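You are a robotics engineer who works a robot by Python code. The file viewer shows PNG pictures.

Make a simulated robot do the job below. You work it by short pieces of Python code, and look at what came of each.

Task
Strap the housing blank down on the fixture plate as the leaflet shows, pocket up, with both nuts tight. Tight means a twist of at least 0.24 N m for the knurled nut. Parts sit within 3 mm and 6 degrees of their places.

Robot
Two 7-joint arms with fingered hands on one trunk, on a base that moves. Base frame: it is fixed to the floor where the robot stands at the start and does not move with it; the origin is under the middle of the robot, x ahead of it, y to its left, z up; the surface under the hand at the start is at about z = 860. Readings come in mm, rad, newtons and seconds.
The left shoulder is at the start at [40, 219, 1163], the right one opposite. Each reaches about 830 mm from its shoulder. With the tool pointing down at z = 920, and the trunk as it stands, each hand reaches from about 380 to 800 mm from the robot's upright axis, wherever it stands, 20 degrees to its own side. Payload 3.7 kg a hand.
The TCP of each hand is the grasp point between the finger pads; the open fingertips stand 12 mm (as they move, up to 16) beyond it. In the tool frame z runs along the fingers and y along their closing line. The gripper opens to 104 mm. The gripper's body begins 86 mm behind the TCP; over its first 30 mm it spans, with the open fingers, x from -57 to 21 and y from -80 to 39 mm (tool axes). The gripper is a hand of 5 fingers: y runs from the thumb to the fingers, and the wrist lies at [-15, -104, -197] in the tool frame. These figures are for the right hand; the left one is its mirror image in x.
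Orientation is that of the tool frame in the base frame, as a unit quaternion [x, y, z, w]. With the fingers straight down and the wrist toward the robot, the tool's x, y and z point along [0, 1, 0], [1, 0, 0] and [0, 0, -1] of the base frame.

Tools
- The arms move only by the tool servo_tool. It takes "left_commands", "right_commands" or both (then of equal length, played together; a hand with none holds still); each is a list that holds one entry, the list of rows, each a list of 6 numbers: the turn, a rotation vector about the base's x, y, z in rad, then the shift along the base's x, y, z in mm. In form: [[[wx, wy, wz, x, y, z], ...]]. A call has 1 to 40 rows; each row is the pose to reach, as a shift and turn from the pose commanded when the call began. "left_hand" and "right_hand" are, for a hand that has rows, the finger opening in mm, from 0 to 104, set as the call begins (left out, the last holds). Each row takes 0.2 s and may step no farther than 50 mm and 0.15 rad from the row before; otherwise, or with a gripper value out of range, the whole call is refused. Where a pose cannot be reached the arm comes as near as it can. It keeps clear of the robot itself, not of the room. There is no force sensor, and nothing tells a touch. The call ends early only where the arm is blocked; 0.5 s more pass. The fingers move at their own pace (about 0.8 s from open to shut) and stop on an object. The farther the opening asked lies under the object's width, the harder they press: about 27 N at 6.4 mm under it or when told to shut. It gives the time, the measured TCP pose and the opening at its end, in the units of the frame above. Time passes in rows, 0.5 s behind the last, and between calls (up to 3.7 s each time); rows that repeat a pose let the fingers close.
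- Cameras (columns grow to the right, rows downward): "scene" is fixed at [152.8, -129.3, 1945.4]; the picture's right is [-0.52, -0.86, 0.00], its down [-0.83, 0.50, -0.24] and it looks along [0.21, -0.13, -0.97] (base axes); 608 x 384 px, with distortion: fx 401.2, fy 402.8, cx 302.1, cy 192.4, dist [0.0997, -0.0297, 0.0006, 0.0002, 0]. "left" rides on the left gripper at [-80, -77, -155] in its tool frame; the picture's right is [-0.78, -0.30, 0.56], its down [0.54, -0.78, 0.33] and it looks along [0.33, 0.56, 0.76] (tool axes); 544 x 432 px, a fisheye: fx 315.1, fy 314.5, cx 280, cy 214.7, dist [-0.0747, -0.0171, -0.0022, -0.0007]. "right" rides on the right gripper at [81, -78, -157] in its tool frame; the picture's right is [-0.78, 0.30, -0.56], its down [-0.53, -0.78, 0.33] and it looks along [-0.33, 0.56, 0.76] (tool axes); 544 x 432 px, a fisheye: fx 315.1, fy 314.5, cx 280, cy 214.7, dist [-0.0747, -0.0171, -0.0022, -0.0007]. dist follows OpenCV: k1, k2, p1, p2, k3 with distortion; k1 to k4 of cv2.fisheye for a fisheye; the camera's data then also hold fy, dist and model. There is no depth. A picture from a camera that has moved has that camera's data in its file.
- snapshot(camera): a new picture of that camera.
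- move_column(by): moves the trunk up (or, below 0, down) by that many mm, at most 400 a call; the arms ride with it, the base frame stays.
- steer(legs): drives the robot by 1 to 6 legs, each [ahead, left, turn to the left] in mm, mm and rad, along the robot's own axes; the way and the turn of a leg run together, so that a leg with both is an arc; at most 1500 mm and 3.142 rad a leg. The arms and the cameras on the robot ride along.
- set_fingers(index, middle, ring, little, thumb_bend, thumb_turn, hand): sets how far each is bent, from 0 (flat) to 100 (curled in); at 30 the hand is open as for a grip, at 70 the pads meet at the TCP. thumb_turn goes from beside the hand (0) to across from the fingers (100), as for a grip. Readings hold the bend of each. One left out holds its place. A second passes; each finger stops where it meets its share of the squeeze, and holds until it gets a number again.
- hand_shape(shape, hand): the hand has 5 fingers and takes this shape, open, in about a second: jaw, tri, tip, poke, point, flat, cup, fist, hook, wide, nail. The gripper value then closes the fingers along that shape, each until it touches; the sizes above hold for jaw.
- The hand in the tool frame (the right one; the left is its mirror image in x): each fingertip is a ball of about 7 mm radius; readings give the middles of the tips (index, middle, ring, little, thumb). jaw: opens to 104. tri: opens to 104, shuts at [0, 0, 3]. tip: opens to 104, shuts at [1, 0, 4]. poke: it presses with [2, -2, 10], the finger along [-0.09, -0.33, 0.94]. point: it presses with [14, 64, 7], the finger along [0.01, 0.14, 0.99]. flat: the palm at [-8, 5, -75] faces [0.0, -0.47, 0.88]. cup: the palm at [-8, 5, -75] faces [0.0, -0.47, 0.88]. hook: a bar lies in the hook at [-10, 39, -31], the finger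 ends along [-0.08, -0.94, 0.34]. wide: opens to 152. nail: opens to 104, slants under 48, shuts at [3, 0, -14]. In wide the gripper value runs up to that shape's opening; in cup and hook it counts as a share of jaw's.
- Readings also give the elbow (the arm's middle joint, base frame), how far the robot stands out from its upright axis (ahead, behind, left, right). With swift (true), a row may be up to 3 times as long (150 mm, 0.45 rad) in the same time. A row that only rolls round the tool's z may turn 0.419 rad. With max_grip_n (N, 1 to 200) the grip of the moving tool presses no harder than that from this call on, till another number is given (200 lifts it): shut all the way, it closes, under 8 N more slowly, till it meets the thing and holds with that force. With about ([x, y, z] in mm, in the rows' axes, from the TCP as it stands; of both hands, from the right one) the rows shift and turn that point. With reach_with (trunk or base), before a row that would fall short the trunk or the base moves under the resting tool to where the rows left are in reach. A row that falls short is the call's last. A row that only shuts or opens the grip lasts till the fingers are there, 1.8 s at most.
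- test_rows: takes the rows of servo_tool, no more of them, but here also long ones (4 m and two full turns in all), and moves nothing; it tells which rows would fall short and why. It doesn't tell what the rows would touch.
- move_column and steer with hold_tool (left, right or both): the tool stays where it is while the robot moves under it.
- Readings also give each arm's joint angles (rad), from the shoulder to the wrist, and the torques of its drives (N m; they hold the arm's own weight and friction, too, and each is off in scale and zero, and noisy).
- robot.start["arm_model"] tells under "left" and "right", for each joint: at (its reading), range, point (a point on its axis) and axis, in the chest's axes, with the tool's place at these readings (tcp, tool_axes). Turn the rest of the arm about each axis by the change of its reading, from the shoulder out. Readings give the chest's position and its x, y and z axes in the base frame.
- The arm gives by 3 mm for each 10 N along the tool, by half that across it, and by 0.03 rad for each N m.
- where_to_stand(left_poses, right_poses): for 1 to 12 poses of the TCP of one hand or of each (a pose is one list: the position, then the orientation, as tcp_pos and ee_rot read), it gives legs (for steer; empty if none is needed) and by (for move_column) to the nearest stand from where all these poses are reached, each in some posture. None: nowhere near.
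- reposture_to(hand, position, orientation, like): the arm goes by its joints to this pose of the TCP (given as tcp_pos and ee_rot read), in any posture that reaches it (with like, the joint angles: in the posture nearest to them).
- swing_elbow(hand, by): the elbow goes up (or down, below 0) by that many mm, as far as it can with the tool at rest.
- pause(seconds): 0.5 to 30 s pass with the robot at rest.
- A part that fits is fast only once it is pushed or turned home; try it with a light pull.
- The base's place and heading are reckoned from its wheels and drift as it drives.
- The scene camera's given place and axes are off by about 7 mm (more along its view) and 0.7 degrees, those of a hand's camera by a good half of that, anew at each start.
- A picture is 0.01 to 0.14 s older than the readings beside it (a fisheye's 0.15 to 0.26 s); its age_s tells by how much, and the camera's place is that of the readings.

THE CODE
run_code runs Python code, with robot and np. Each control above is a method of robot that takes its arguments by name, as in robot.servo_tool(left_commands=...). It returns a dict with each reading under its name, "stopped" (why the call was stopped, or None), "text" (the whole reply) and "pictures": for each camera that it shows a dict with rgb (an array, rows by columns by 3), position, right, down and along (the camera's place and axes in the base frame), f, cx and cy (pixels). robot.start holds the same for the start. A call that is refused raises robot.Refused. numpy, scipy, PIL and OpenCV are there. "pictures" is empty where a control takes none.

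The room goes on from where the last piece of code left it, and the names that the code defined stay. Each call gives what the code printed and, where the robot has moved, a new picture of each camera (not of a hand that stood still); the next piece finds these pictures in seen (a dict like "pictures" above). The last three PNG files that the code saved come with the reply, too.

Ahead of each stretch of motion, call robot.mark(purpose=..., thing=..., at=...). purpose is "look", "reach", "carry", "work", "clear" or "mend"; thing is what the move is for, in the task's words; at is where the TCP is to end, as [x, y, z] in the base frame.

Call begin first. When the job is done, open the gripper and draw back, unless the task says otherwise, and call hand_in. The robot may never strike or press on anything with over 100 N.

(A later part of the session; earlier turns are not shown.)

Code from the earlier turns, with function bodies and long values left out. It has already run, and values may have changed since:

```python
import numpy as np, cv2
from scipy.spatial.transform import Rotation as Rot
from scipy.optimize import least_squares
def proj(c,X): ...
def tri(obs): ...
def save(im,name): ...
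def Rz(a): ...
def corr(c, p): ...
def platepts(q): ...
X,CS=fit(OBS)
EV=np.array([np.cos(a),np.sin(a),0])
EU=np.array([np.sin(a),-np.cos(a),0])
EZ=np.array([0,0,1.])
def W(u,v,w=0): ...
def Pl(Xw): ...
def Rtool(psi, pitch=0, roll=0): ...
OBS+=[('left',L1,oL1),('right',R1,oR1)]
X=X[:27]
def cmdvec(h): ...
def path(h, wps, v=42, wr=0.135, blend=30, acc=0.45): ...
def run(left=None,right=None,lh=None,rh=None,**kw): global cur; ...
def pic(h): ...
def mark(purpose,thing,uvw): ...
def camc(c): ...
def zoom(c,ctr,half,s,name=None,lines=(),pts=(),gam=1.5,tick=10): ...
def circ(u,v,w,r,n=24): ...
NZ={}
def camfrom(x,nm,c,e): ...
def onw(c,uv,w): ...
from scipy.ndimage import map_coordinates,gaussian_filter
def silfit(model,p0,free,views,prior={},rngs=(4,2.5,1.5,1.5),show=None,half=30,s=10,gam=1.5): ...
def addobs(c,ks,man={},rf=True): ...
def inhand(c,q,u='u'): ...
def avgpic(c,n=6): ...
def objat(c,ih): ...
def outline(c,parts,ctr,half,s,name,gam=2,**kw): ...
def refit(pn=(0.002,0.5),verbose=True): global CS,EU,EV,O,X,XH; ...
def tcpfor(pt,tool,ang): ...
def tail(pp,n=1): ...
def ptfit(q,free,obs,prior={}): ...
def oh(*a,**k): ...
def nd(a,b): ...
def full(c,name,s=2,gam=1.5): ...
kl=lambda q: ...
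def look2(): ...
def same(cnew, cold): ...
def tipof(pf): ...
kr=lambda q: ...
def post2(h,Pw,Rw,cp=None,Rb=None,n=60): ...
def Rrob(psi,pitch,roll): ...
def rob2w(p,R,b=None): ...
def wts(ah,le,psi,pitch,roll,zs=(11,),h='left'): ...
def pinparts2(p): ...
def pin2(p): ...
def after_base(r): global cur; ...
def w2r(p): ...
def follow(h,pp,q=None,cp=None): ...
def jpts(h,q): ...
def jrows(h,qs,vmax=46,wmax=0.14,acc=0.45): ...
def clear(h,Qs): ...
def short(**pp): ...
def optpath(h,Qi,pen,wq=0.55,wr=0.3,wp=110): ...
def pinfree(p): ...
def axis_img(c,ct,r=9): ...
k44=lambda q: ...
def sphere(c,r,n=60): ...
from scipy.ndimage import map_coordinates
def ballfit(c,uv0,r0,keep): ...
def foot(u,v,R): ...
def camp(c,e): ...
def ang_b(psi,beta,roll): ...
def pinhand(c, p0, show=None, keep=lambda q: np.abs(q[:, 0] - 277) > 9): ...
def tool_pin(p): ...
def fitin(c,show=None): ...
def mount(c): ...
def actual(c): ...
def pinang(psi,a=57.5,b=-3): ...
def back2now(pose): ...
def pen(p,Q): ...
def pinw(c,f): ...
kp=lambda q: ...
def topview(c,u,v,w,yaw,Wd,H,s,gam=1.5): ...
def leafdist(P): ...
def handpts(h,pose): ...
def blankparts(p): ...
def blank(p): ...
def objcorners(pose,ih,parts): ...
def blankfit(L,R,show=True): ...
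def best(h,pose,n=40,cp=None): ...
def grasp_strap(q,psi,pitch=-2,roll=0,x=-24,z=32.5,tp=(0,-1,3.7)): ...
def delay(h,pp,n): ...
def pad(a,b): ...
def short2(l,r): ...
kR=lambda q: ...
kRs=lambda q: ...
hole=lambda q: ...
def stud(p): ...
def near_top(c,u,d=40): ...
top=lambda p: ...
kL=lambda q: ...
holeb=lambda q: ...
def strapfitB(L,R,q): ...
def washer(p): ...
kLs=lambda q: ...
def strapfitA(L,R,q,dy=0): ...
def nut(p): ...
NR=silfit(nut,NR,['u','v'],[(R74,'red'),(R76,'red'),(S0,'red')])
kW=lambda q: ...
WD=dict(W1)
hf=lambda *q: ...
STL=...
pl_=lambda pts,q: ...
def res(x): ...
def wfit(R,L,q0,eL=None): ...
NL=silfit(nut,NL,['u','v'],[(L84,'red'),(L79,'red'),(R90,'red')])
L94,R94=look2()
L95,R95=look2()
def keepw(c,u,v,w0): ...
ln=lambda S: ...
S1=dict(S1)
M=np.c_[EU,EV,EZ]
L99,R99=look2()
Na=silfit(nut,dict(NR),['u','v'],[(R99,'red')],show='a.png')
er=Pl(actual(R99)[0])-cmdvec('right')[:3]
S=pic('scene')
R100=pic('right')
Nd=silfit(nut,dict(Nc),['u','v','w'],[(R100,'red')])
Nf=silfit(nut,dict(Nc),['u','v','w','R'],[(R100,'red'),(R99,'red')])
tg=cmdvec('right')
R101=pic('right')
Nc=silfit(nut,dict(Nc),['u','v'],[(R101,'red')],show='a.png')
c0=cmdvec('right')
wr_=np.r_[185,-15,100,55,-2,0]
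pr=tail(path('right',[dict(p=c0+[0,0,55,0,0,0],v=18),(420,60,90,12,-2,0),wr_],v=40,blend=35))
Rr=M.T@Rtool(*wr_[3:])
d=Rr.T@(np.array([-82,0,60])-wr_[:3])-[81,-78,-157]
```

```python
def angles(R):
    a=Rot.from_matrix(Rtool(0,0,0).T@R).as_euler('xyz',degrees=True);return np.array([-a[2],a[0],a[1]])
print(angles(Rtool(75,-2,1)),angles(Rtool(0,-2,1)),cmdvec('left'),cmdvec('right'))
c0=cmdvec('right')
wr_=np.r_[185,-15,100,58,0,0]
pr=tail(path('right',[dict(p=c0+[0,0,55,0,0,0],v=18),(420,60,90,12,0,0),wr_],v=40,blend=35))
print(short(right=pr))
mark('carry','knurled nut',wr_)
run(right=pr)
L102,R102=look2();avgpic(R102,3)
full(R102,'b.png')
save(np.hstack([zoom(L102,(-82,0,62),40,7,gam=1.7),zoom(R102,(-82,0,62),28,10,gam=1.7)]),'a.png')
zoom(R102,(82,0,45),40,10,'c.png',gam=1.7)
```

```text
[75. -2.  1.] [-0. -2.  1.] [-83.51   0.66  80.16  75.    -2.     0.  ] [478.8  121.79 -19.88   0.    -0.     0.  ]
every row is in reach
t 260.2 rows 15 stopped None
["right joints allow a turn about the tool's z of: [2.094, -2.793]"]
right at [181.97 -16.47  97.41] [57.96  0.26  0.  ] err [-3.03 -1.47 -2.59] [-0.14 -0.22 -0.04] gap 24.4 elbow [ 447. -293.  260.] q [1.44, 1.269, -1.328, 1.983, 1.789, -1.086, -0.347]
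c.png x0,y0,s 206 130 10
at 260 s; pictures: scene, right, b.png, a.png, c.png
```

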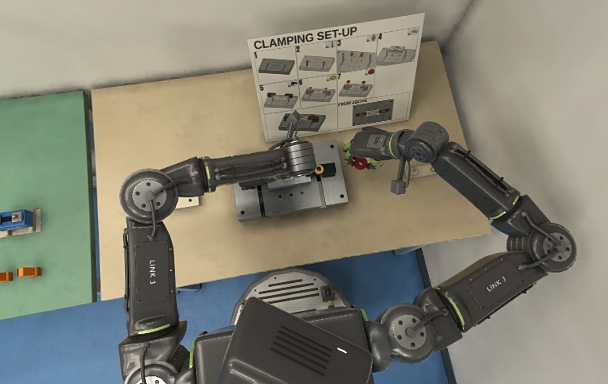

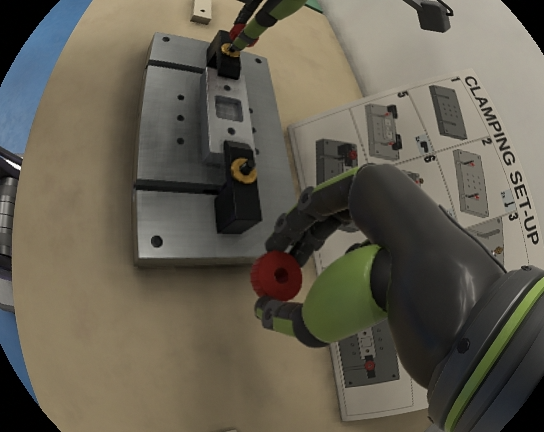

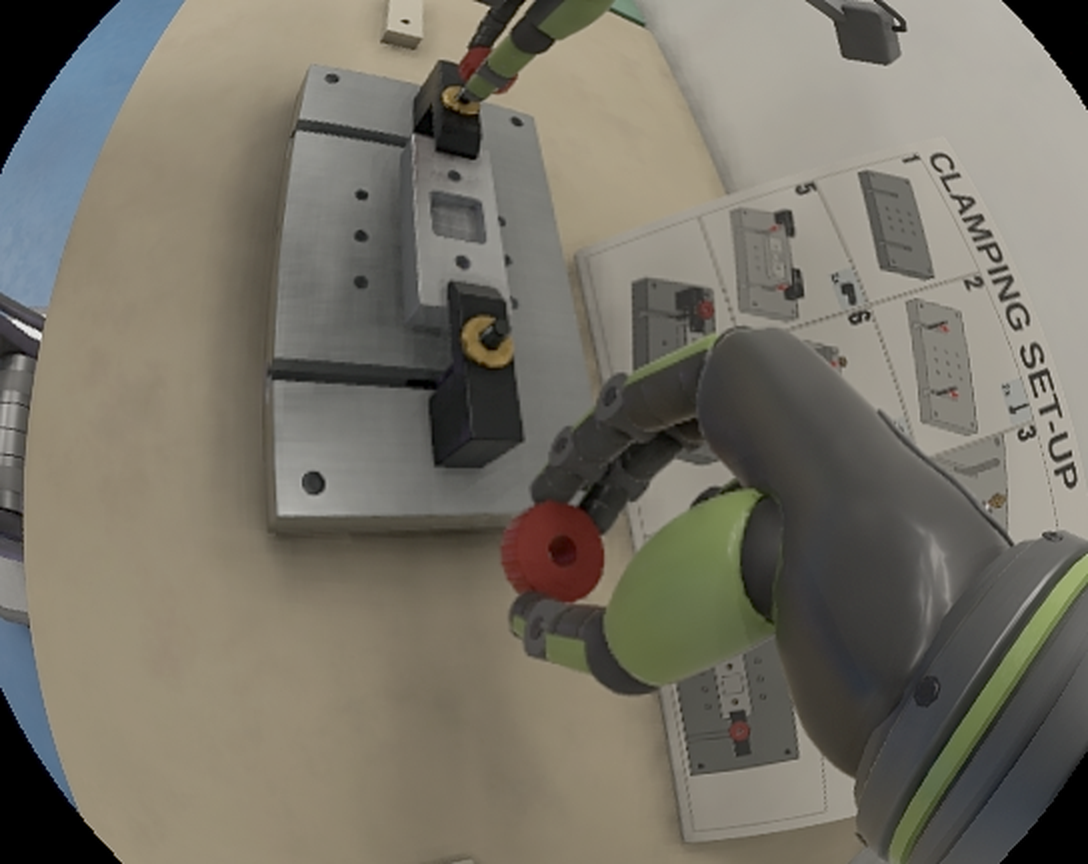

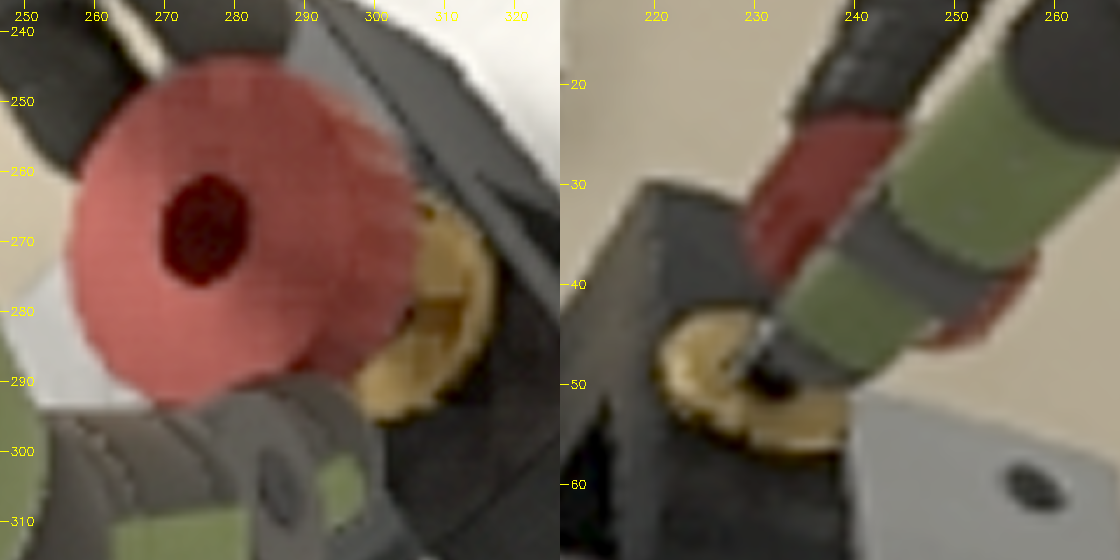

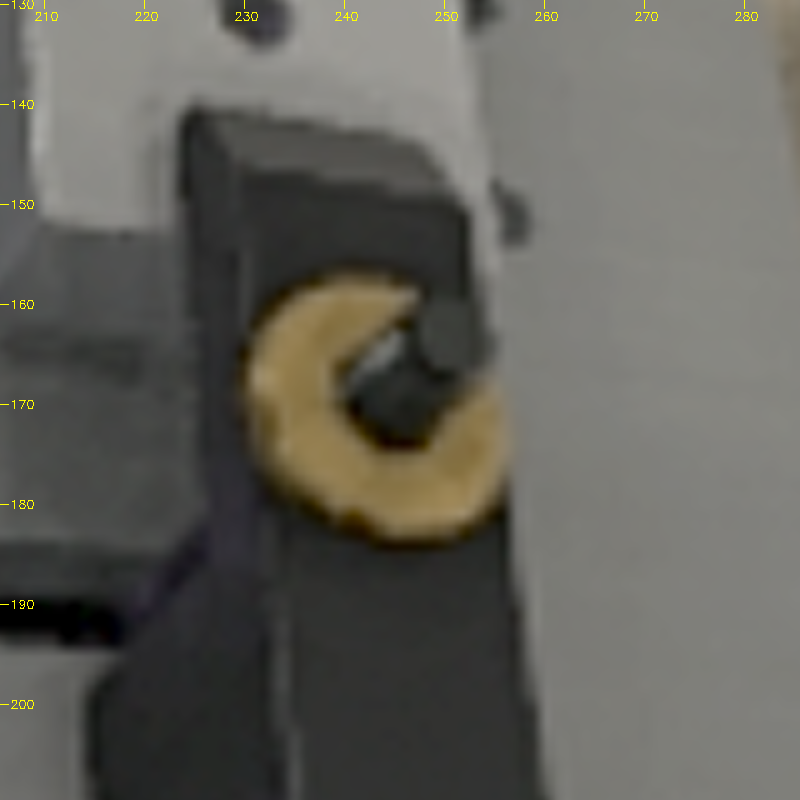

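```python
print(addobs(L102,['fl','fc','bl','bc','BL'],{},False))
print(addobs(R102,['fl','fc','fr','FL','FR','BL'],{},True))
M=np.c_[EU,EV,EZ]
for c in (L102,R102):
    print(Pl(actual(c)[0]),angles(actual(c)[1]),Pl(c['tcp']),cmdvec(c['name']))
p,R=actual(L102);t=Pl(p+R@np.array([0.2,-1.9,14.1]));q=dict(NL);q.update(u=t[0],v=t[1],w=t[2],tu=0,tv=0,R=16.0);print(t)
def notthumbL(q): return ~((q[:,1]>286)&(q[:,0]>274))
def notthumbR(q):
    a=np.array([234.,40.]);b=np.array([246.,24.]);n=np.array([0.8,0.6]);s=(q-a)@n
    return (s<-2)|(s>14.5)
N1=silfit(nut,q,['u','v','w','tu','tv'],[(L102,'red',notthumbL),(R102,'red',notthumbR)],prior={'tu':3,'tv':3},show='a.png')
N2=silfit(nut,N1,['u','v','w','tu','tv','R','t'],[(L102,'red',notthumbL),(R102,'red',notthumbR)],prior={'tu':3,'tv':3})
print(inhand(L102,N1)[0],inhand(L102,N2)[0])
wl=dict(WD);wl.update(u=-82,v=0,w=42,t=3.0,tu=0,tv=0)
wl=silfit(washer,wl,['u','v'],[(L95,'brass'),(R95,'brass')],show='b.png')
wr2=dict(wl);wr2.update(u=82,v=0)
wr2=silfit(washer,wr2,['u','v'],[(R102,'brass')])
save(np.hstack([outline(L95,stud(STL),(-82,0,52),20,10,None),outline(R95,stud(STL),(-82,0,52),20,10,None),outline(R102,stud(S1),(82,0,52),20,10,None)]),'c.png')
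```

```text
{'bl': array([405.35, 296.39]), 'bc': array([427.75, 323.11]), 'fl': array([322.41, 367.36]), 'fc': array([341.46, 393.57]), 'BL': array([350.42, 192.15])}
plate [ 429.89 -256.13  895.46   -0.36   29.96   44.97  134.97   72.01    0.13] -20.59 [148.85  89.08] sd [0.16 0.15 0.32]
left [ 0.37 -0.6  -0.14] [  3.6   -0.1  -12.19] sd [0.03 0.03 0.03] [0.26 0.23 0.32]
right [ 0.02  0.31 -0.26] [-1.03 -2.54 -3.64] sd [0.03 0.03 0.03] [0.24 0.24 0.35]
cost 558.0 last noise [ 0.06 -0.   -0.03] [ 0.54 -0.48  1.02] {'fl': [0.2, -0.1], 'fc': [0.0, -0.1], 'fr': [0.1, -0.2], 'BL': [0.0, 0.3], 'FL': [-0.3, -0.1], 'FR': [0.0, 0.3]}
{'fl': array([180.32,  97.04]), 'fc': array([180.03, 117.63]), 'fr': array([179.94, 140.77]), 'BL': array([257.97,  59.98]), 'FL': array([165.7 ,  38.78]), 'FR': array([156.43, 241.11])}
[-83.68   2.14  80.03] [74.93 -2.09  0.35] [-83.67   1.69  79.24] [-83.41   0.67  80.19  75.01  -2.     0.  ]
[182.88 -15.94  97.71] [57.83  0.16  0.24] [182.07 -16.42  97.44] [185.1  -14.95 100.03  58.01   0.     0.  ]
[-82.41   1.5   65.87]
{'u': (-80.92, 0.25), 'v': (2.8, 0.17), 'w': (67.45, 0.3), 'tu': (4.49, 0.86), 'tv': (-2.53, 0.82)} n [163, 51] med 0.2
{'u': (-81.31, 0.24), 'v': (2.4, 0.15), 'w': (68.36, 0.44), 'tu': (1.62, 1.08), 'tv': (-0.24, 1.37), 'R': (16.43, 0.08), 't': (12.12, 0.57)} n [163, 50] med 0.19
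[-1.43 -2.95 12.47] [-0.94 -2.64 11.57]
{'u': (-82.28, 0.11), 'v': (1.13, 0.11)} n [112, 71] med 0.58
{'u': (81.66, 0.14), 'v': (0.06, 0.17)} n [90] med 0.45
at 260 s; pictures: a.png, b.png, c.png
```

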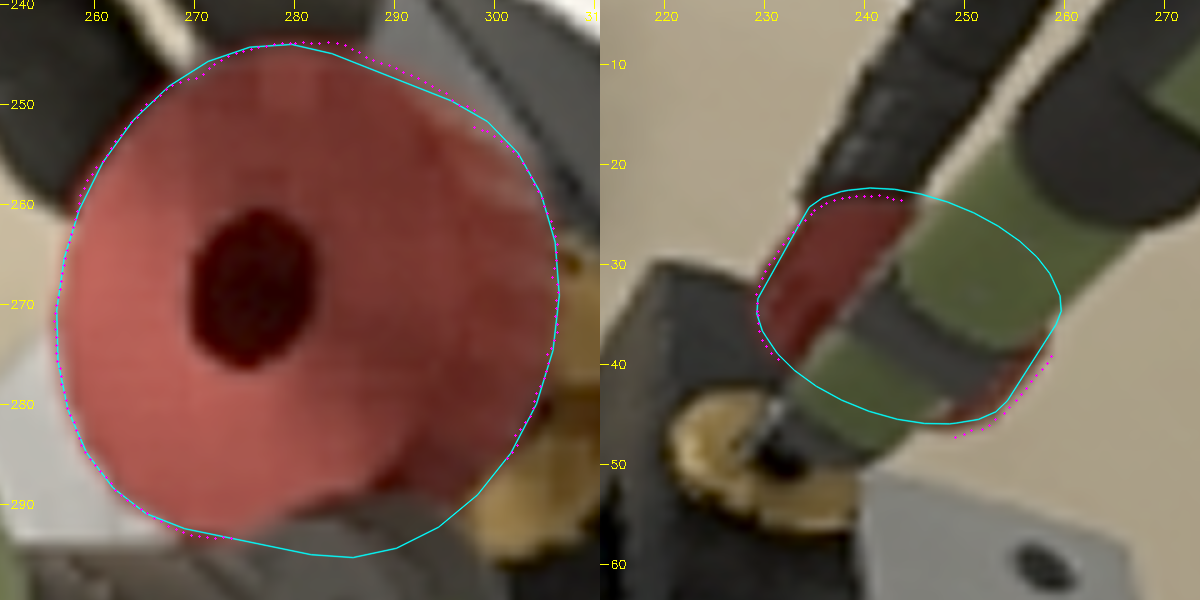

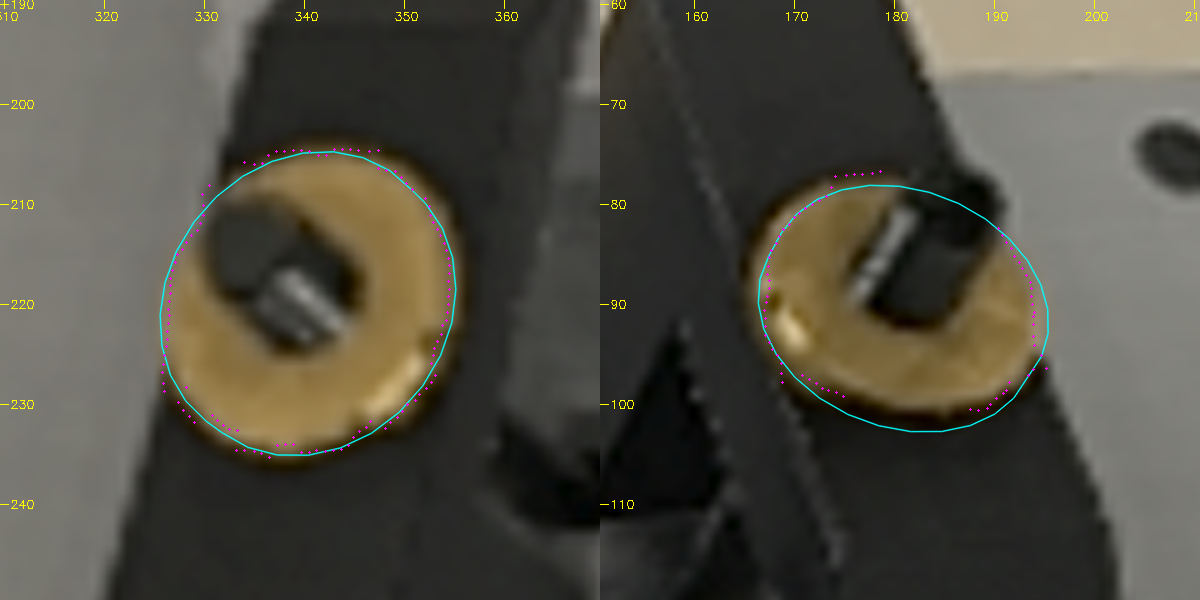

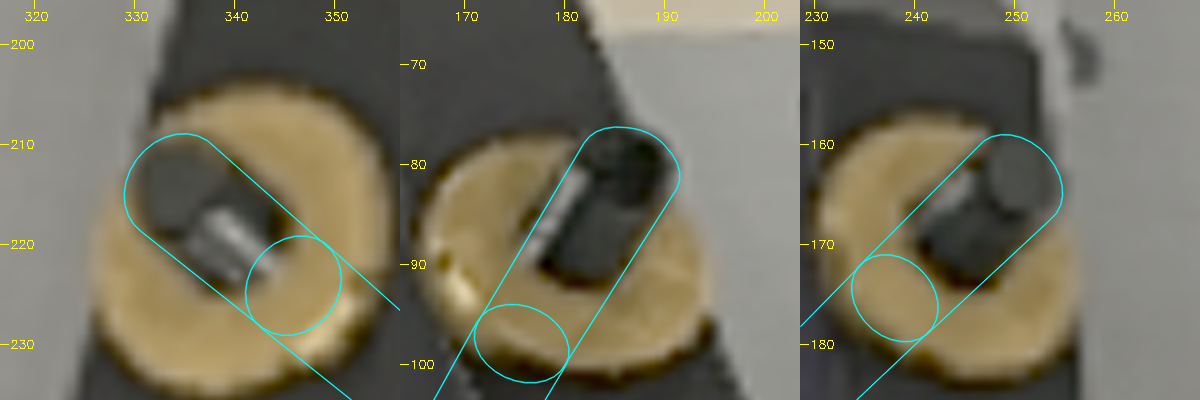

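```python
print('stud L top',Pl(tri([(camc(L95),np.array([334.3,214.5])),(camc(R95),np.array([186.2,80.7]))])[0]),onw(L95,(334.3,214.5),57.3),onw(R95,(186.2,80.7),57.3))
print('stud R top',onw(R102,(250.4,163.0),57.3))
def holec(c,uv,r=11):
    I=c['rgb'].astype(float);x0,y0=int(round(uv[0])),int(round(uv[1]))
    G=I[y0-r:y0+r+1,x0-r:x0+r+1].sum(2);yy,xx=np.mgrid[-r:r+1,-r:r+1];ring=(np.hypot(xx,yy)>r-1.2)&(np.hypot(xx,yy)<r+0.5)
    A=np.c_[np.ones(ring.sum()),xx[ring],yy[ring]];k=np.linalg.lstsq(A,G[ring],rcond=None)[0];bg=k[0]+k[1]*xx+k[2]*yy
    lo=np.median(G[np.hypot(xx,yy)<4]);m=np.clip(((bg-G)/(bg-lo)-0.15)/0.5,0,1)*(np.hypot(xx,yy)<r-0.5)
    return np.array([x0+(m*xx).sum()/m.sum(),y0+(m*yy).sum()/m.sum()]),np.sqrt(m.sum()/np.pi)
for c in (L94,L95,L99,L102): print(holec(c,(275.7,268.5)))
hc=holec(L102,(275.7,268.5))[0]
for w_ in (79,80,81,82): print(onw(L102,hc,w_))
q=dict(N2);q.update(tu=0,tv=0)
N3=silfit(nut,q,['u','v','w','R','t'],[(L102,'red',notthumbL),(R102,'red',notthumbR)],show='a.png')
print(inhand(L102,N3)[0],proj(camc(L102),W(N3['u'],N3['v'],N3['w']+N3['t'])),hc)
save(np.hstack([zoom(L102,(280,270),30,10,gam=1.2,lines=[circ(N3['u'],N3['v'],N3['w']+N3['t'],16),circ(N3['u'],N3['v'],N3['w']+N3['t'],5),circ(N3['u'],N3['v'],N3['w'],16)]),zoom(R95,(196,10),20,15,gam=1.5)]),'b.png')
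```

```text
stud L top [-82.3    0.72  55.48] [-82.89  -0.3   57.3 ] [-80.79  -0.62  57.3 ]
stud R top [81.75 -1.03 57.3 ]
(array([275.94, 267.99]), np.float64(7.145210216426542))
(array([275.33, 268.72]), np.float64(7.2700579685755065))
(array([276.07, 268.43]), np.float64(7.555791661307561))
(array([276.16, 268.38]), np.float64(7.669844176443754))
[-81.6    1.97  79.  ]
[-80.92   2.36  80.  ]
[-80.24   2.74  81.  ]
[-79.56   3.12  82.  ]
{'u': (-81.33, 0.22), 'v': (2.24, 0.12), 'w': (68.62, 0.41), 'R': (16.47, 0.07), 't': (11.66, 0.31)} n [163, 49] med 0.2
[-0.78 -2.65 11.32] [275.48 267.96] [276.16 268.38]
at 260 s; pictures: a.png, b.png
```

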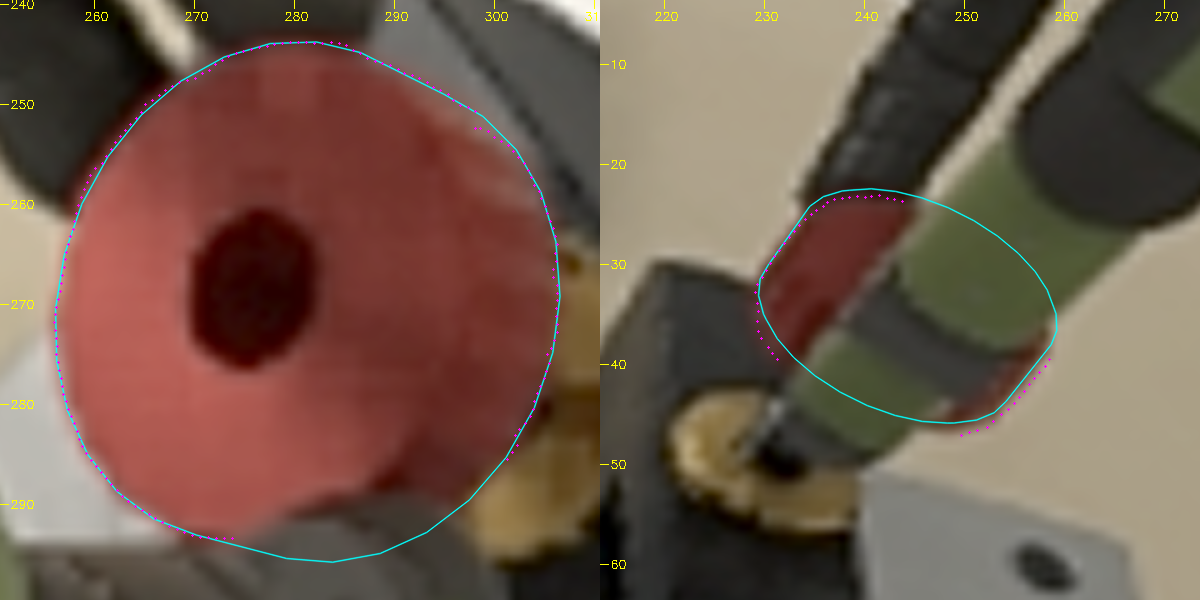

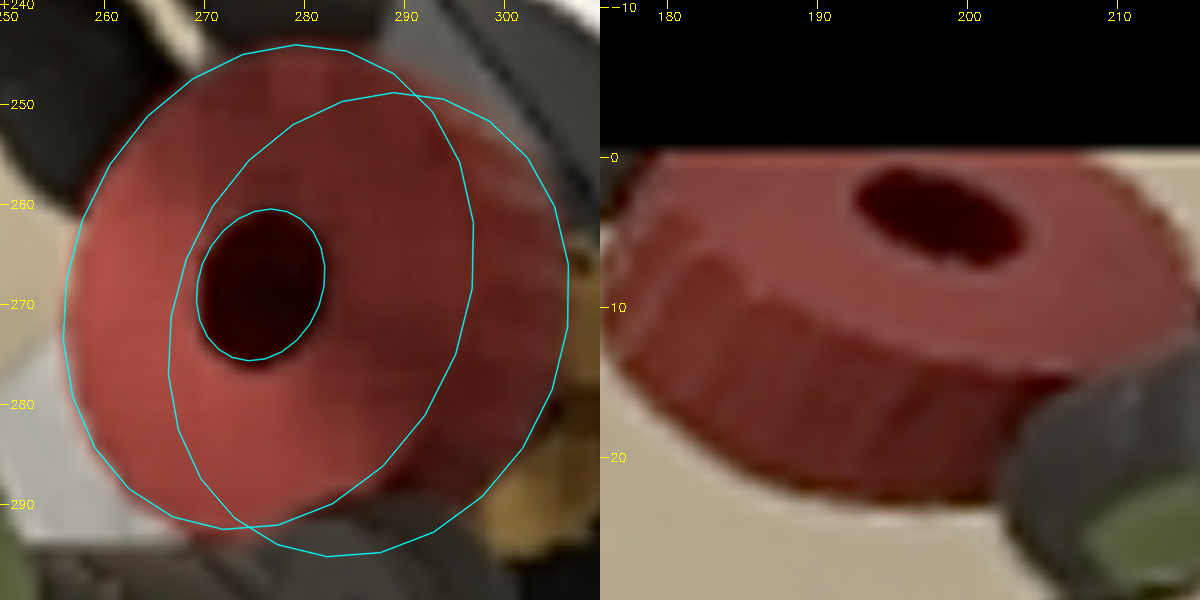

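```python
T=tri([(camc(L95),np.array([275.7,268.5])),(camc(R95),np.array([198.3,4.0]))]);print(T)
p,R=actual(L95);print('top centre in tool',R.T@(T[0]-p))
q=objat(L95,inhand(L102,N3));q.update(R=16.3,t=12)
N4=silfit(nut,q,['u','v','w','tu','tv','R','t'],[(L95,'red',notthumbL),(R95,'red',lambda q:(q[:,1]>1.5)&~((q[:,0]>201)&(q[:,1]>11)))],prior={'tu':3,'tv':3},show='a.png')
ih=inhand(L95,N4);print(ih[0],ih[0]+ih[1][:,2]*N4['t'],np.degrees(ih[1][:2,2]))
ih=inhand(L102,N3);print(ih[0],ih[0]+ih[1][:,2]*N3['t'],np.degrees(ih[1][:2,2]))
ln=lambda u,v,w:[circ(u,v,w,3.6)]
save(np.hstack([zoom(L95,(336,217),14,20,gam=2.2,lines=ln(-82.2,0.1,57.3)),zoom(R95,(184,84),14,20,gam=2.6,lines=ln(-82.2,0.1,57.3))]),'b.png')
```

```text
(array([ 484.81, -131.48,  993.89]), [array([-0.03, -0.01]), array([-0.03,  0.01])])
top centre in tool [-0.6  -2.5  -0.13]
{'u': (-135.74, 0.11), 'v': (8.23, 0.27), 'w': (87.52, 0.3), 'tu': (3.93, 1.53), 'tv': (-1.33, 0.98), 'R': (16.43, 0.12), 't': (10.87, 0.67)} n [164, 65] med 0.2
[-0.25 -2.24 10.8 ] [-0.67 -2.55 -0.05] [-2.21 -1.62]
[-0.78 -2.65 11.32] [-0.7  -2.23 -0.34] [0.35 2.09]
at 260 s; pictures: a.png, b.png
```

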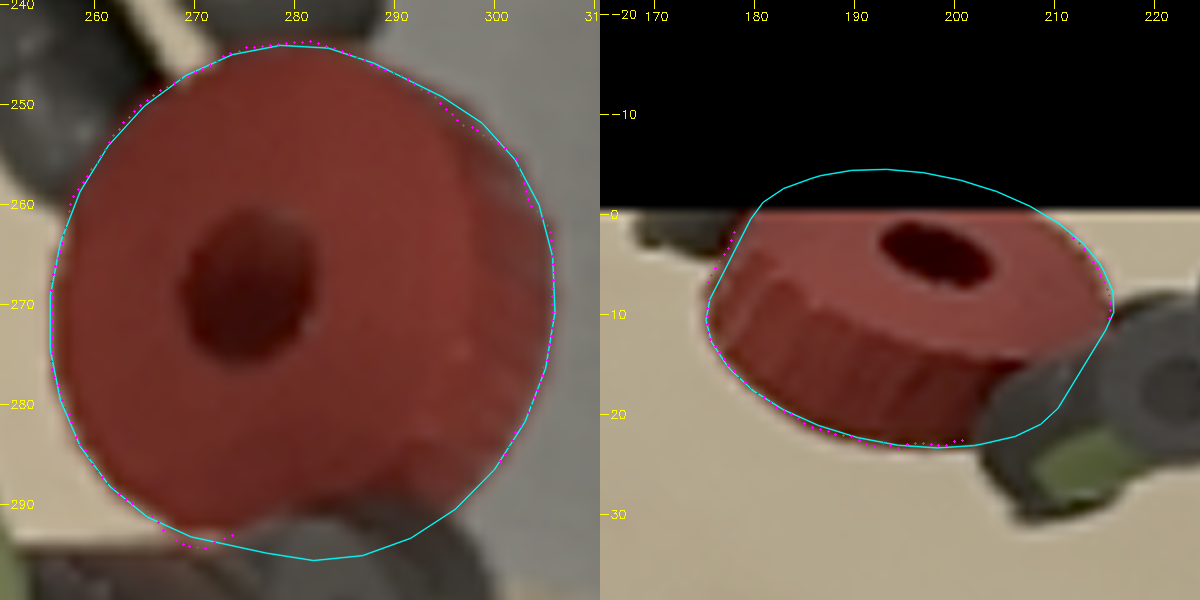

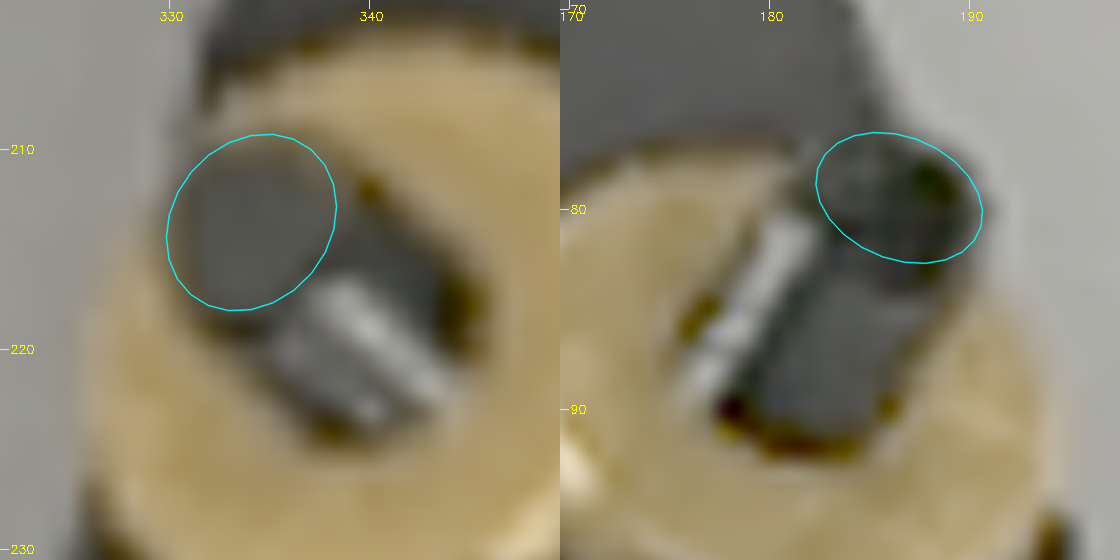

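```python
NT=12.0
NBL=np.array([-0.5,-2.5,11.8])
def nutat(c,NB):
    p,R=actual(c);return Pl(p+R@NB)
print(nutat(L102,NBL))
erL=Pl(actual(L102)[0])-cmdvec('left')[:3];print(erL)
tg=tcpfor((-82.2,0.3,58.7),NBL,(75,-1,0));tg[:3]-=erL;print(tg)
mark('carry','knurled nut',tg)
run(left=tail(path('left',[tg],v=5)))
L103,R103=look2()
addobs(L103,['fl','fc','bl','BL'],{},True);M=np.c_[EU,EV,EZ]
print(nutat(L103,NBL),angles(actual(L103)[1]),holec(L103,(275.7,268.5)))
R103=dict(R103);
def regR(c):
    # right hand stands still: reuse the registered pose
    return c
OBS_R=R102
def samecam(c,ref):
    d=dict(camc(ref));d['rgb']=c['rgb'];return d
_camc=camc
def camc(c):
    if 'ref' in c: 
        d=dict(_camc(c['ref']));d['rgb']=c['rgb'];return d
    return _camc(c)
R103['ref']=R102
t=nutat(L103,NBL);q=dict(N3);q.update(u=t[0],v=t[1],w=t[2],R=16.4,t=11.7)
save(np.hstack([outline(L103,nut(q)+washer(wl),(-82,0,60),40,7,None,gam=1.7),outline(R103,nut(q)+washer(wl),(-82,0,60),28,10,None,gam=1.7)]),'a.png')
```

```text
[-81.57   2.01  68.14]
[-0.26  1.47 -0.16]
[-84.28  -1.06  70.71  75.    -1.     0.  ]
t 261.3 rows 5 stopped None
["left joints allow a turn about the tool's z of: [5.411, -0.349]"]
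left at [-84.09  -0.6   69.44] [75.06 -1.49  0.24] err [ 0.19  0.46 -1.26] [-0.1   0.53  0.06] gap 24.6 elbow [-258.  -97.  357.] q [1.868, -0.024, -1.932, 1.525, 1.658, -1.859, 2.761]
plate [ 429.96 -256.04  895.41   -0.36   29.96   44.96  134.98   72.01    0.14] -20.59 [148.86  89.08] sd [0.15 0.15 0.32]
left [ 0.37 -0.61 -0.16] [  3.52  -0.01 -12.21] sd [0.03 0.03 0.03] [0.26 0.23 0.32]
right [ 0.03  0.31 -0.27] [-1.06 -2.61 -3.57] sd [0.03 0.03 0.03] [0.24 0.24 0.34]
cost 575.5 last noise [-0.1   0.29 -0.16] [-1.55 -0.4   2.27] {'bl': [0.3, -0.2], 'fl': [-0.2, 0.1], 'fc': [-0.2, 0.2], 'BL': [0.1, 0.1]}
[-82.14   0.24  59.8 ] [74.91 -1.25  0.52] (array([276.  , 268.35]), np.float64(7.539194656761875))
at 261 s; pictures: scene, left, a.png
```

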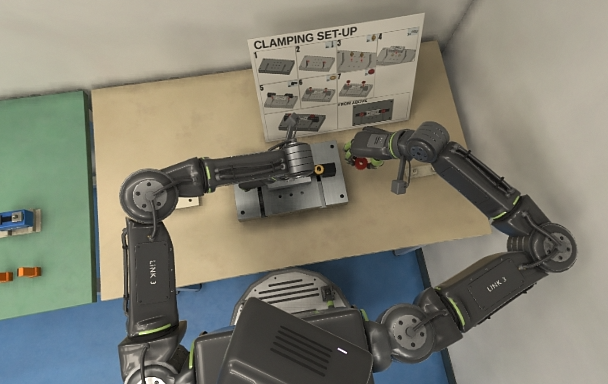

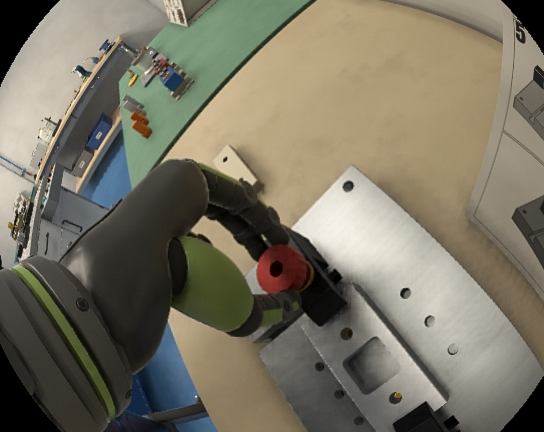

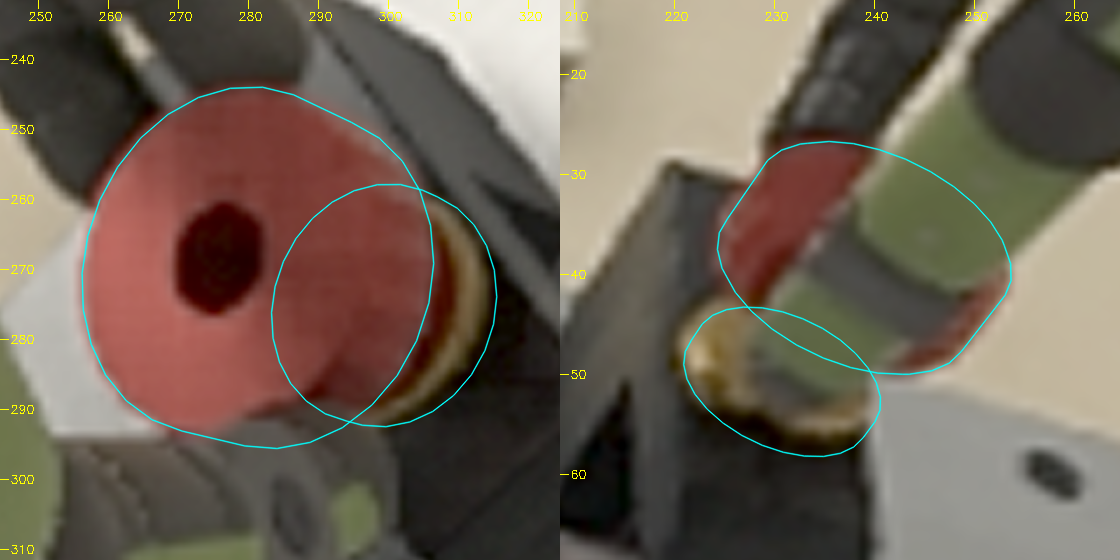

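```python
del R103['ref'];camc=_camc
addobs(R103,['fl','fc','fr','FL','FR','BL'],{},True);M=np.c_[EU,EV,EZ]
print(Pl(actual(R103)[0]),Pl(actual(R102)[0]))
N5=silfit(nut,q,['u','v','w'],[(L103,'red',lambda q:notthumbL(q)&(q[:,0]<300)),(R103,'red',lambda q:notthumbR(q-[-5,4]))],show='a.png')
print(inhand(L103,N5)[0])
save(np.hstack([zoom(L103,OBS[-2][2][k],10,14,pts=[OBS[-2][2][k]]) for k in OBS[-2][2]]),'b.png')
```

```text
plate [ 429.96 -256.03  895.4    -0.36   29.96   44.96  134.97   72.01    0.14] -20.59 [148.85  89.07] sd [0.15 0.14 0.32]
left [ 0.37 -0.61 -0.16] [  3.51  -0.01 -12.18] sd [0.03 0.03 0.03] [0.26 0.23 0.32]
right [ 0.03  0.31 -0.27] [-1.02 -2.63 -3.56] sd [0.03 0.03 0.03] [0.24 0.24 0.34]
cost 581.2 last noise [-0.02  0.04 -0.1 ] [ 0.08 -0.65  0.36] {'fl': [0.2, -0.2], 'fc': [0.1, -0.1], 'fr': [0.0, -0.2], 'BL': [0.0, 0.3], 'FL': [-0.2, 0.0], 'FR': [-0.1, 0.3]}
[183.71 -15.84  97.74] [182.97 -15.95  97.77]
{'u': (-81.77, 0.26), 'v': (0.51, 0.14), 'w': (60.48, 0.33)} n [118, 51] med 0.2
[-0.84 -2.75 11.12]
at 261 s; pictures: a.png, b.png
```

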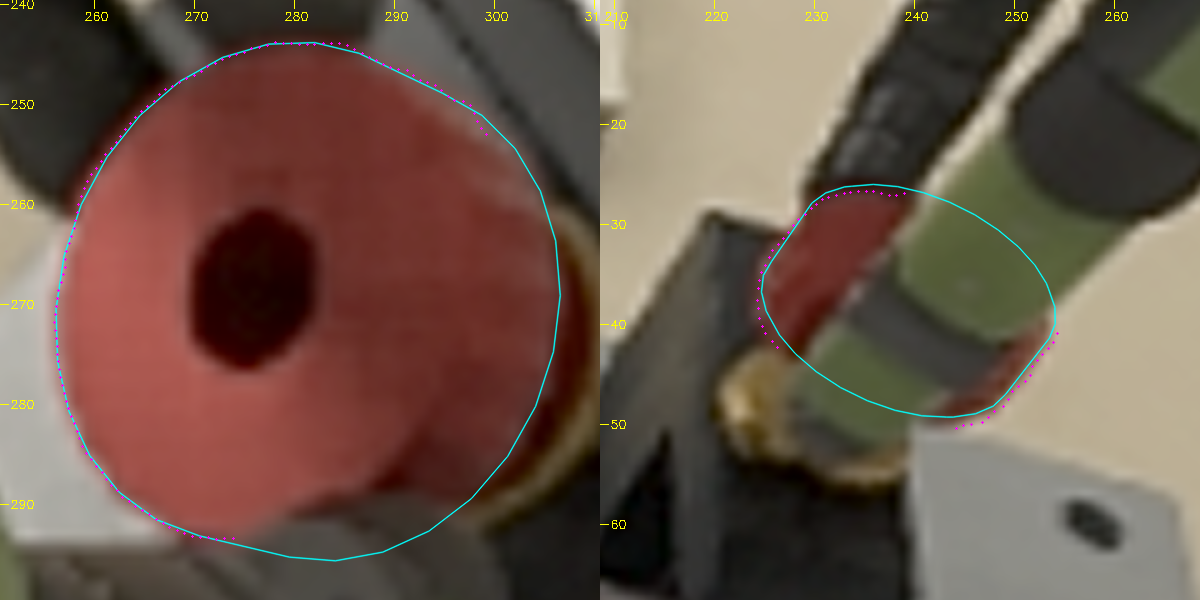

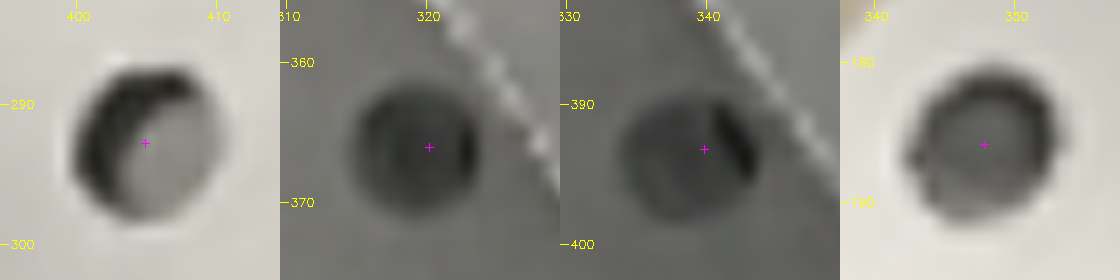

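```python
def ringfit(c,k,uv0=None,rad=None):
    # centre of a plate hole by matching its projected rim to the strongest inward darkening
    cc=camc(c) if any(o[1] is c for o in OBS) else corr(c,X[15:21] if c['name']=='left' else X[21:27])
    P=platepts(X[:9])[k];uv=proj(cc,P);th=np.linspace(0,2*np.pi,48,endpoint=False)
    I=gaussian_filter(np.log(c['rgb'].astype(float).mean(2)+8),0.5);best_=None
    e=np.array([proj(cc,P+np.cos(t)*EU+np.sin(t)*EV)-uv for t in th]);n=e/np.linalg.norm(e,axis=1)[:,None]
    s=uv if uv0 is None else np.array(uv0)
    def sc(x):
        p=x[:2]+e*x[2];a=p+0.8*n;b=p-0.8*n
        d=map_coordinates(I,[a[:,1],a[:,0]],order=1)-map_coordinates(I,[b[:,1],b[:,0]],order=1);return -np.mean(np.sqrt(np.clip(d,0,None)+1e-4))
    r0=rad or (5.0 if k.isupper() else 4.0)
    G=[(sc(np.array([s[0]+dx,s[1]+dy,r0])),dx,dy) for dx in np.arange(-5,5.1,0.5) for dy in np.arange(-5,5.1,0.5)];g0=min(G)
    from scipy.optimize import minimize
    x0=np.array([s[0]+g0[1],s[1]+g0[2],r0]);so=minimize(sc,x0,method='Nelder-Mead',options=dict(initial_simplex=np.vstack([x0,x0+np.diag([0.4,0.4,0.3])])))
    return so.x,-so.fun
for c in (L102,L103):
    i=[j for j,o in enumerate(OBS) if o[1] is c][0];o={}
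    for k in ['fl','fc','bl','bc','br','BL']:
        x,s=ringfit(c,k);print(k,x,round(s,2),OBS[i][2].get(k));o[k]=x[:2]
    OBS[i]=(OBS[i][0],c,o)
refit();M=np.c_[EU,EV,EZ]
for c in (L102,L103):
    i=[j for j,o in enumerate(OBS) if o[1] is c][0];print(NZ[i],{k:np.round(proj(CS[i],platepts(X[:9])[k])-v,1).tolist() for k,v in OBS[i][2].items()})
    print(nutat(c,NBL),angles(actual(c)[1]))
N5=silfit(nut,q,['u','v','w'],[(L103,'red',lambda q:notthumbL(q)&(q[:,0]<300)),(R103,'red',lambda q:notthumbR(q-[-5,4]))])
print(inhand(L103,N5)[0])
```

```text
fl [321.53 367.65   4.07] 0.78 [322.41 367.36]
fc [340.28 394.47   4.09] 0.71 [341.46 393.57]
bl [405.54 296.64   3.99] 0.97 [405.35 296.39]
bc [428.59 323.63   4.23] 0.71 [427.75 323.11]
br [451.1  351.1    4.43] 0.54 None
BL [350.4  192.25   5.11] 0.91 [350.42 192.15]
fl [319.4  366.24   4.05] 0.76 [320.2  366.04]
fc [338.88 393.88   4.13] 0.67 [339.82 393.16]
bl [405.14 292.9    4.03] 0.92 [404.92 292.76]
bc [429.27 320.78   4.21] 0.68 None
br [452.57 348.96   4.42] 0.52 None
BL [347.71 185.98   5.07] 0.92 [347.81 185.85]
plate [ 430.02 -256.06  895.39   -0.36   29.96   44.98  134.96   72.      0.11] -20.6 [148.85  89.08] sd [0.15 0.14 0.32]
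left [ 0.37 -0.6  -0.15] [  3.55   0.03 -12.11] sd [0.03 0.03 0.03] [0.26 0.23 0.32]
right [ 0.03  0.31 -0.27] [-1.01 -2.64 -3.53] sd [0.03 0.03 0.03] [0.24 0.24 0.34]
cost 558.5 last noise [-0.02  0.05 -0.11] [ 0.08 -0.65  0.35] {'fl': [0.2, -0.2], 'fc': [0.1, -0.1], 'fr': [0.0, -0.2], 'BL': [0.0, 0.3], 'FL': [-0.2, 0.0], 'FR': [-0.1, 0.3]}
[-0.    0.   -0.   -0.43 -0.01  0.47] {'fl': [-0.1, 0.2], 'fc': [-0.1, 0.1], 'bl': [-0.2, -0.1], 'bc': [0.1, 0.1], 'br': [-0.0, -0.3], 'BL': [0.2, -0.0]}
[-81.84   1.89  66.86] [75.07 -2.3   0.19]
[-0.    0.   -0.   -1.53 -0.36  1.37] {'fl': [-0.1, 0.2], 'fc': [-0.1, 0.1], 'bl': [-0.1, 0.0], 'bc': [0.1, 0.1], 'br': [0.0, -0.2], 'BL': [0.1, -0.1]}
[-82.2    0.21  58.91] [75.02 -1.39  0.41]
{'u': (-81.76, 0.22), 'v': (0.51, 0.12), 'w': (59.7, 0.27)} n [118, 51] med 0.2
[-0.91 -2.83 11.  ]
at 261 s; pictures: none, as the robot has not moved
```

```python
tg=cmdvec('left');tg[:3]+=[-0.2,-0.1,-4.5]
mark('carry','knurled nut',tg)
run(left=tail(path('left',[tg],v=2.5)))
def reg(c,ks,thr=0.45,verbose=False):
    o={}
    for k in ks:
        uv=proj(corr(c,X[15:21] if c['name']=='left' else X[21:27]),platepts(X[:9])[k])
        if not(8<uv[0]<536 and 8<uv[1]<424):continue
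        x,s=ringfit(c,k)
        if s>thr and abs(x[2]-(5.05 if k.isupper() else 4.1))<0.6:o[k]=x[:2]
    P=platepts(X[:9]);nm=c['name']
    def res(e):
        r=[e[:3]/0.002,e[3:]/0.9]
        if o:r.append(((proj(camfrom(X,nm,c,e),np.array([P[k] for k in o]))-np.array(list(o.values())))/0.2).ravel())
        return np.concatenate(r)
    so=least_squares(res,np.zeros(6),x_scale=[.002]*3+[1]*3,loss='cauchy',f_scale=2.5)
    c['e']=so.x;c['cam']=camfrom(X,nm,c,so.x)
    if verbose:print(nm,np.degrees(so.x[:3]),so.x[3:],{k:np.round(proj(c['cam'],P[k])-v,1).tolist() for k,v in o.items()})
    return o
_actual=actual
def camc(c):
    if 'cam' in c:d=dict(c['cam']);d['rgb']=c['rgb'];return d
    return _camc(c)
def actual(c):
    p,R=_actual(c)
    if 'e' in c:e=c['e'];return p+e[3:],Rot.from_rotvec(e[:3]).as_matrix()@R
    return p,R
L104,R104=look2()
reg(L104,['fl','fc','bl','bc','br','BL'],verbose=True);reg(R104,['fl','fc','fr','FL','FR','BL'],verbose=True)
t=nutat(L104,NBL);print(t,angles(actual(L104)[1]),holec(L104,(275.7,268.5)),L104['tips'][[0,1,4]])
q=dict(N3);q.update(u=t[0],v=t[1],w=t[2],R=16.4,t=11.7)
N6=silfit(nut,q,['u','v','w'],[(L104,'red',lambda q:notthumbL(q)&(q[:,0]<300)),(R104,'red',lambda q:notthumbR(q-[-7,6]))],show='a.png')
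print(inhand(L104,N6)[0])
```

```text
t 262.8 rows 5 stopped None
["left joints allow a turn about the tool's z of: [2.269, -0.349]"]
left at [-83.4   -0.28  65.21] [75.08 -1.49  0.24] err [ 0.98  0.99 -1.06] [-0.1   0.53  0.06] gap 24.6 elbow [-256.  -98.  355.] q [1.859, -0.026, -1.936, 1.527, 1.655, -1.855, 2.768]
left [-0.02  0.06 -0.  ] [-0.86 -0.56  0.08] {'fl': [-0.0, 0.1], 'fc': [-0.1, 0.1], 'bl': [0.0, -0.0], 'bc': [-0.0, 0.1], 'br': [-0.0, -0.3], 'BL': [0.1, -0.0]}
right [-0.01 -0.01 -0.02] [ 0.19 -1.    0.47] {'fl': [0.1, 0.0], 'fc': [-0.0, -0.0], 'fr': [-0.0, -0.1], 'FL': [-0.1, -0.0], 'FR': [0.0, 0.1], 'BL': [0.1, 0.1]}
[-82.    -0.38  53.94] [75.08 -1.35  0.34] (array([276.15, 268.28]), np.float64(7.571708794676992)) [[ -9.6  18.5   4. ]
 [  9.9  18.2   4.2]
 [  0.3 -23.9   3.7]]
{'u': (-81.77, 0.23), 'v': (-0.18, 0.12), 'w': (54.51, 0.28)} n [118, 50] med 0.2
[-0.75 -2.66 11.22]
at 263 s; pictures: scene, left, a.png
```

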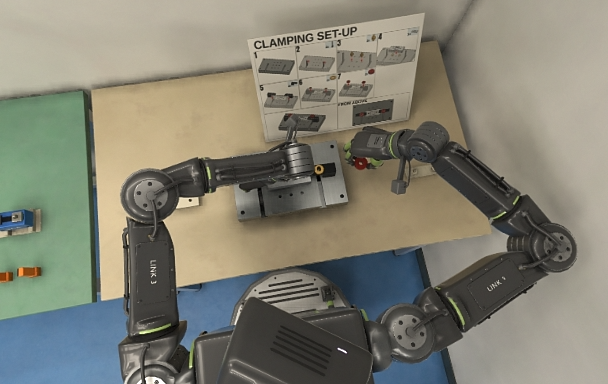

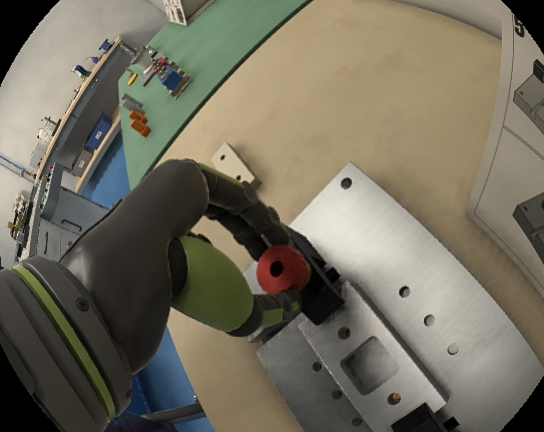

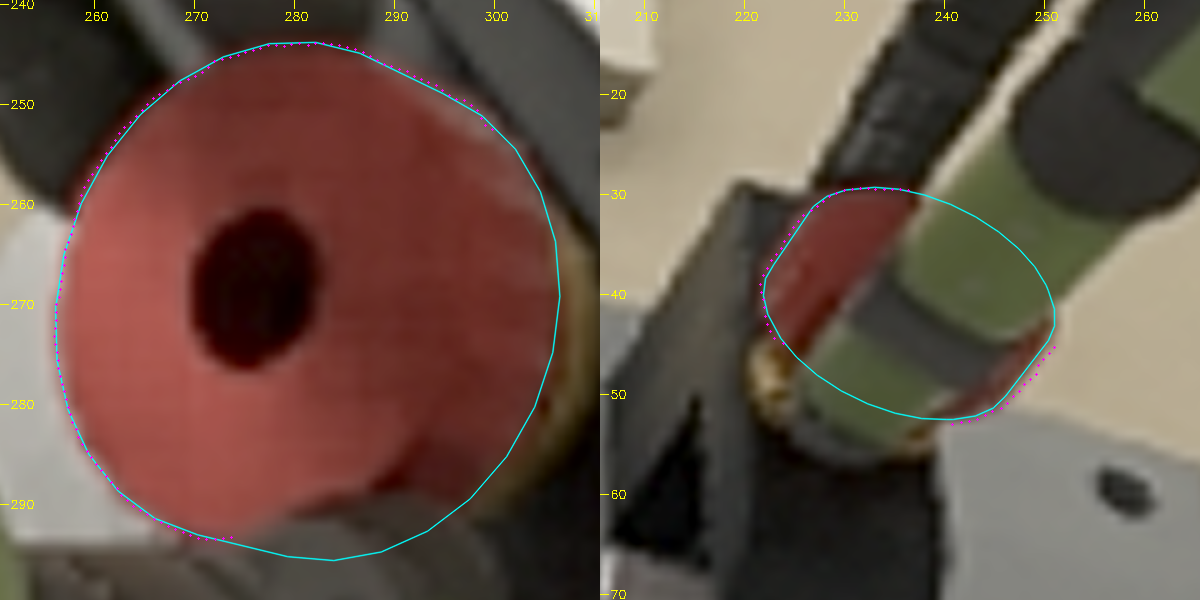

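```python
tg=cmdvec('left');tg[:3]+=[-0.2,0.4,-3.0]
mark('carry','knurled nut',tg)
run(left=tail(path('left',[tg],v=2.5)))
def chk(ksL=['fl','fc','fr','bl','bc','br','BL','FL','FR','BR']):
    L,R=look2();reg(L,ksL,verbose=True);reg(R,['fl','fc','fr','FL','FR','BL'])
    t=nutat(L,NBL);print('hand nut',t,angles(actual(L)[1]),holec(L,(275.7,268.5)),L['tips'][[0,1,4]].tolist())
    return L,R,t
L105,R105,t=chk(['fl','fc','bl','bc','br','BL'])
q=dict(N3);q.update(u=t[0],v=t[1],w=t[2],R=16.4,t=11.7)
N6=silfit(nut,q,['u','v','w'],[(L105,'red',lambda q:notthumbL(q)&(q[:,0]<300)),(R105,'red',lambda q:notthumbR(q-[-8.5,7.5]))],show='a.png')
print(inhand(L105,N6)[0])
```

```text
t 264.1 rows 5 stopped None
["left joints allow a turn about the tool's z of: [2.269, -0.349]"]
left at [-82.38  -0.43  63.31] [75.22 -1.38  0.2 ] err [2.19 0.44 0.04] [-0.1   0.42  0.2 ] gap 26.7 elbow [-257.  -96.  353.] q [1.855, -0.026, -1.937, 1.527, 1.649, -1.852, 2.77]
left [-0.02  0.09 -0.05] [ 0.36  0.55 -0.78] {'fl': [-0.1, 0.2], 'fc': [-0.0, 0.0], 'bl': [-0.0, -0.0], 'bc': [0.0, 0.0], 'br': [-0.2, -0.3], 'BL': [0.3, 0.0]}
hand nut [-81.97   0.3   52.65] [75.12 -1.32  0.36] (array([274.71, 267.98]), np.float64(7.672584032502492)) [[-8.9, 17.5, 4.1], [9.3, 16.9, 2.6], [0.5, -23.0, 2.6]]
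{'u': (-82.02, 0.23), 'v': (0.09, 0.13), 'w': (54.36, 0.29)} n [126, 52] med 0.2
[-0.28 -2.47 10.09]
at 264 s; pictures: scene, a.png
```

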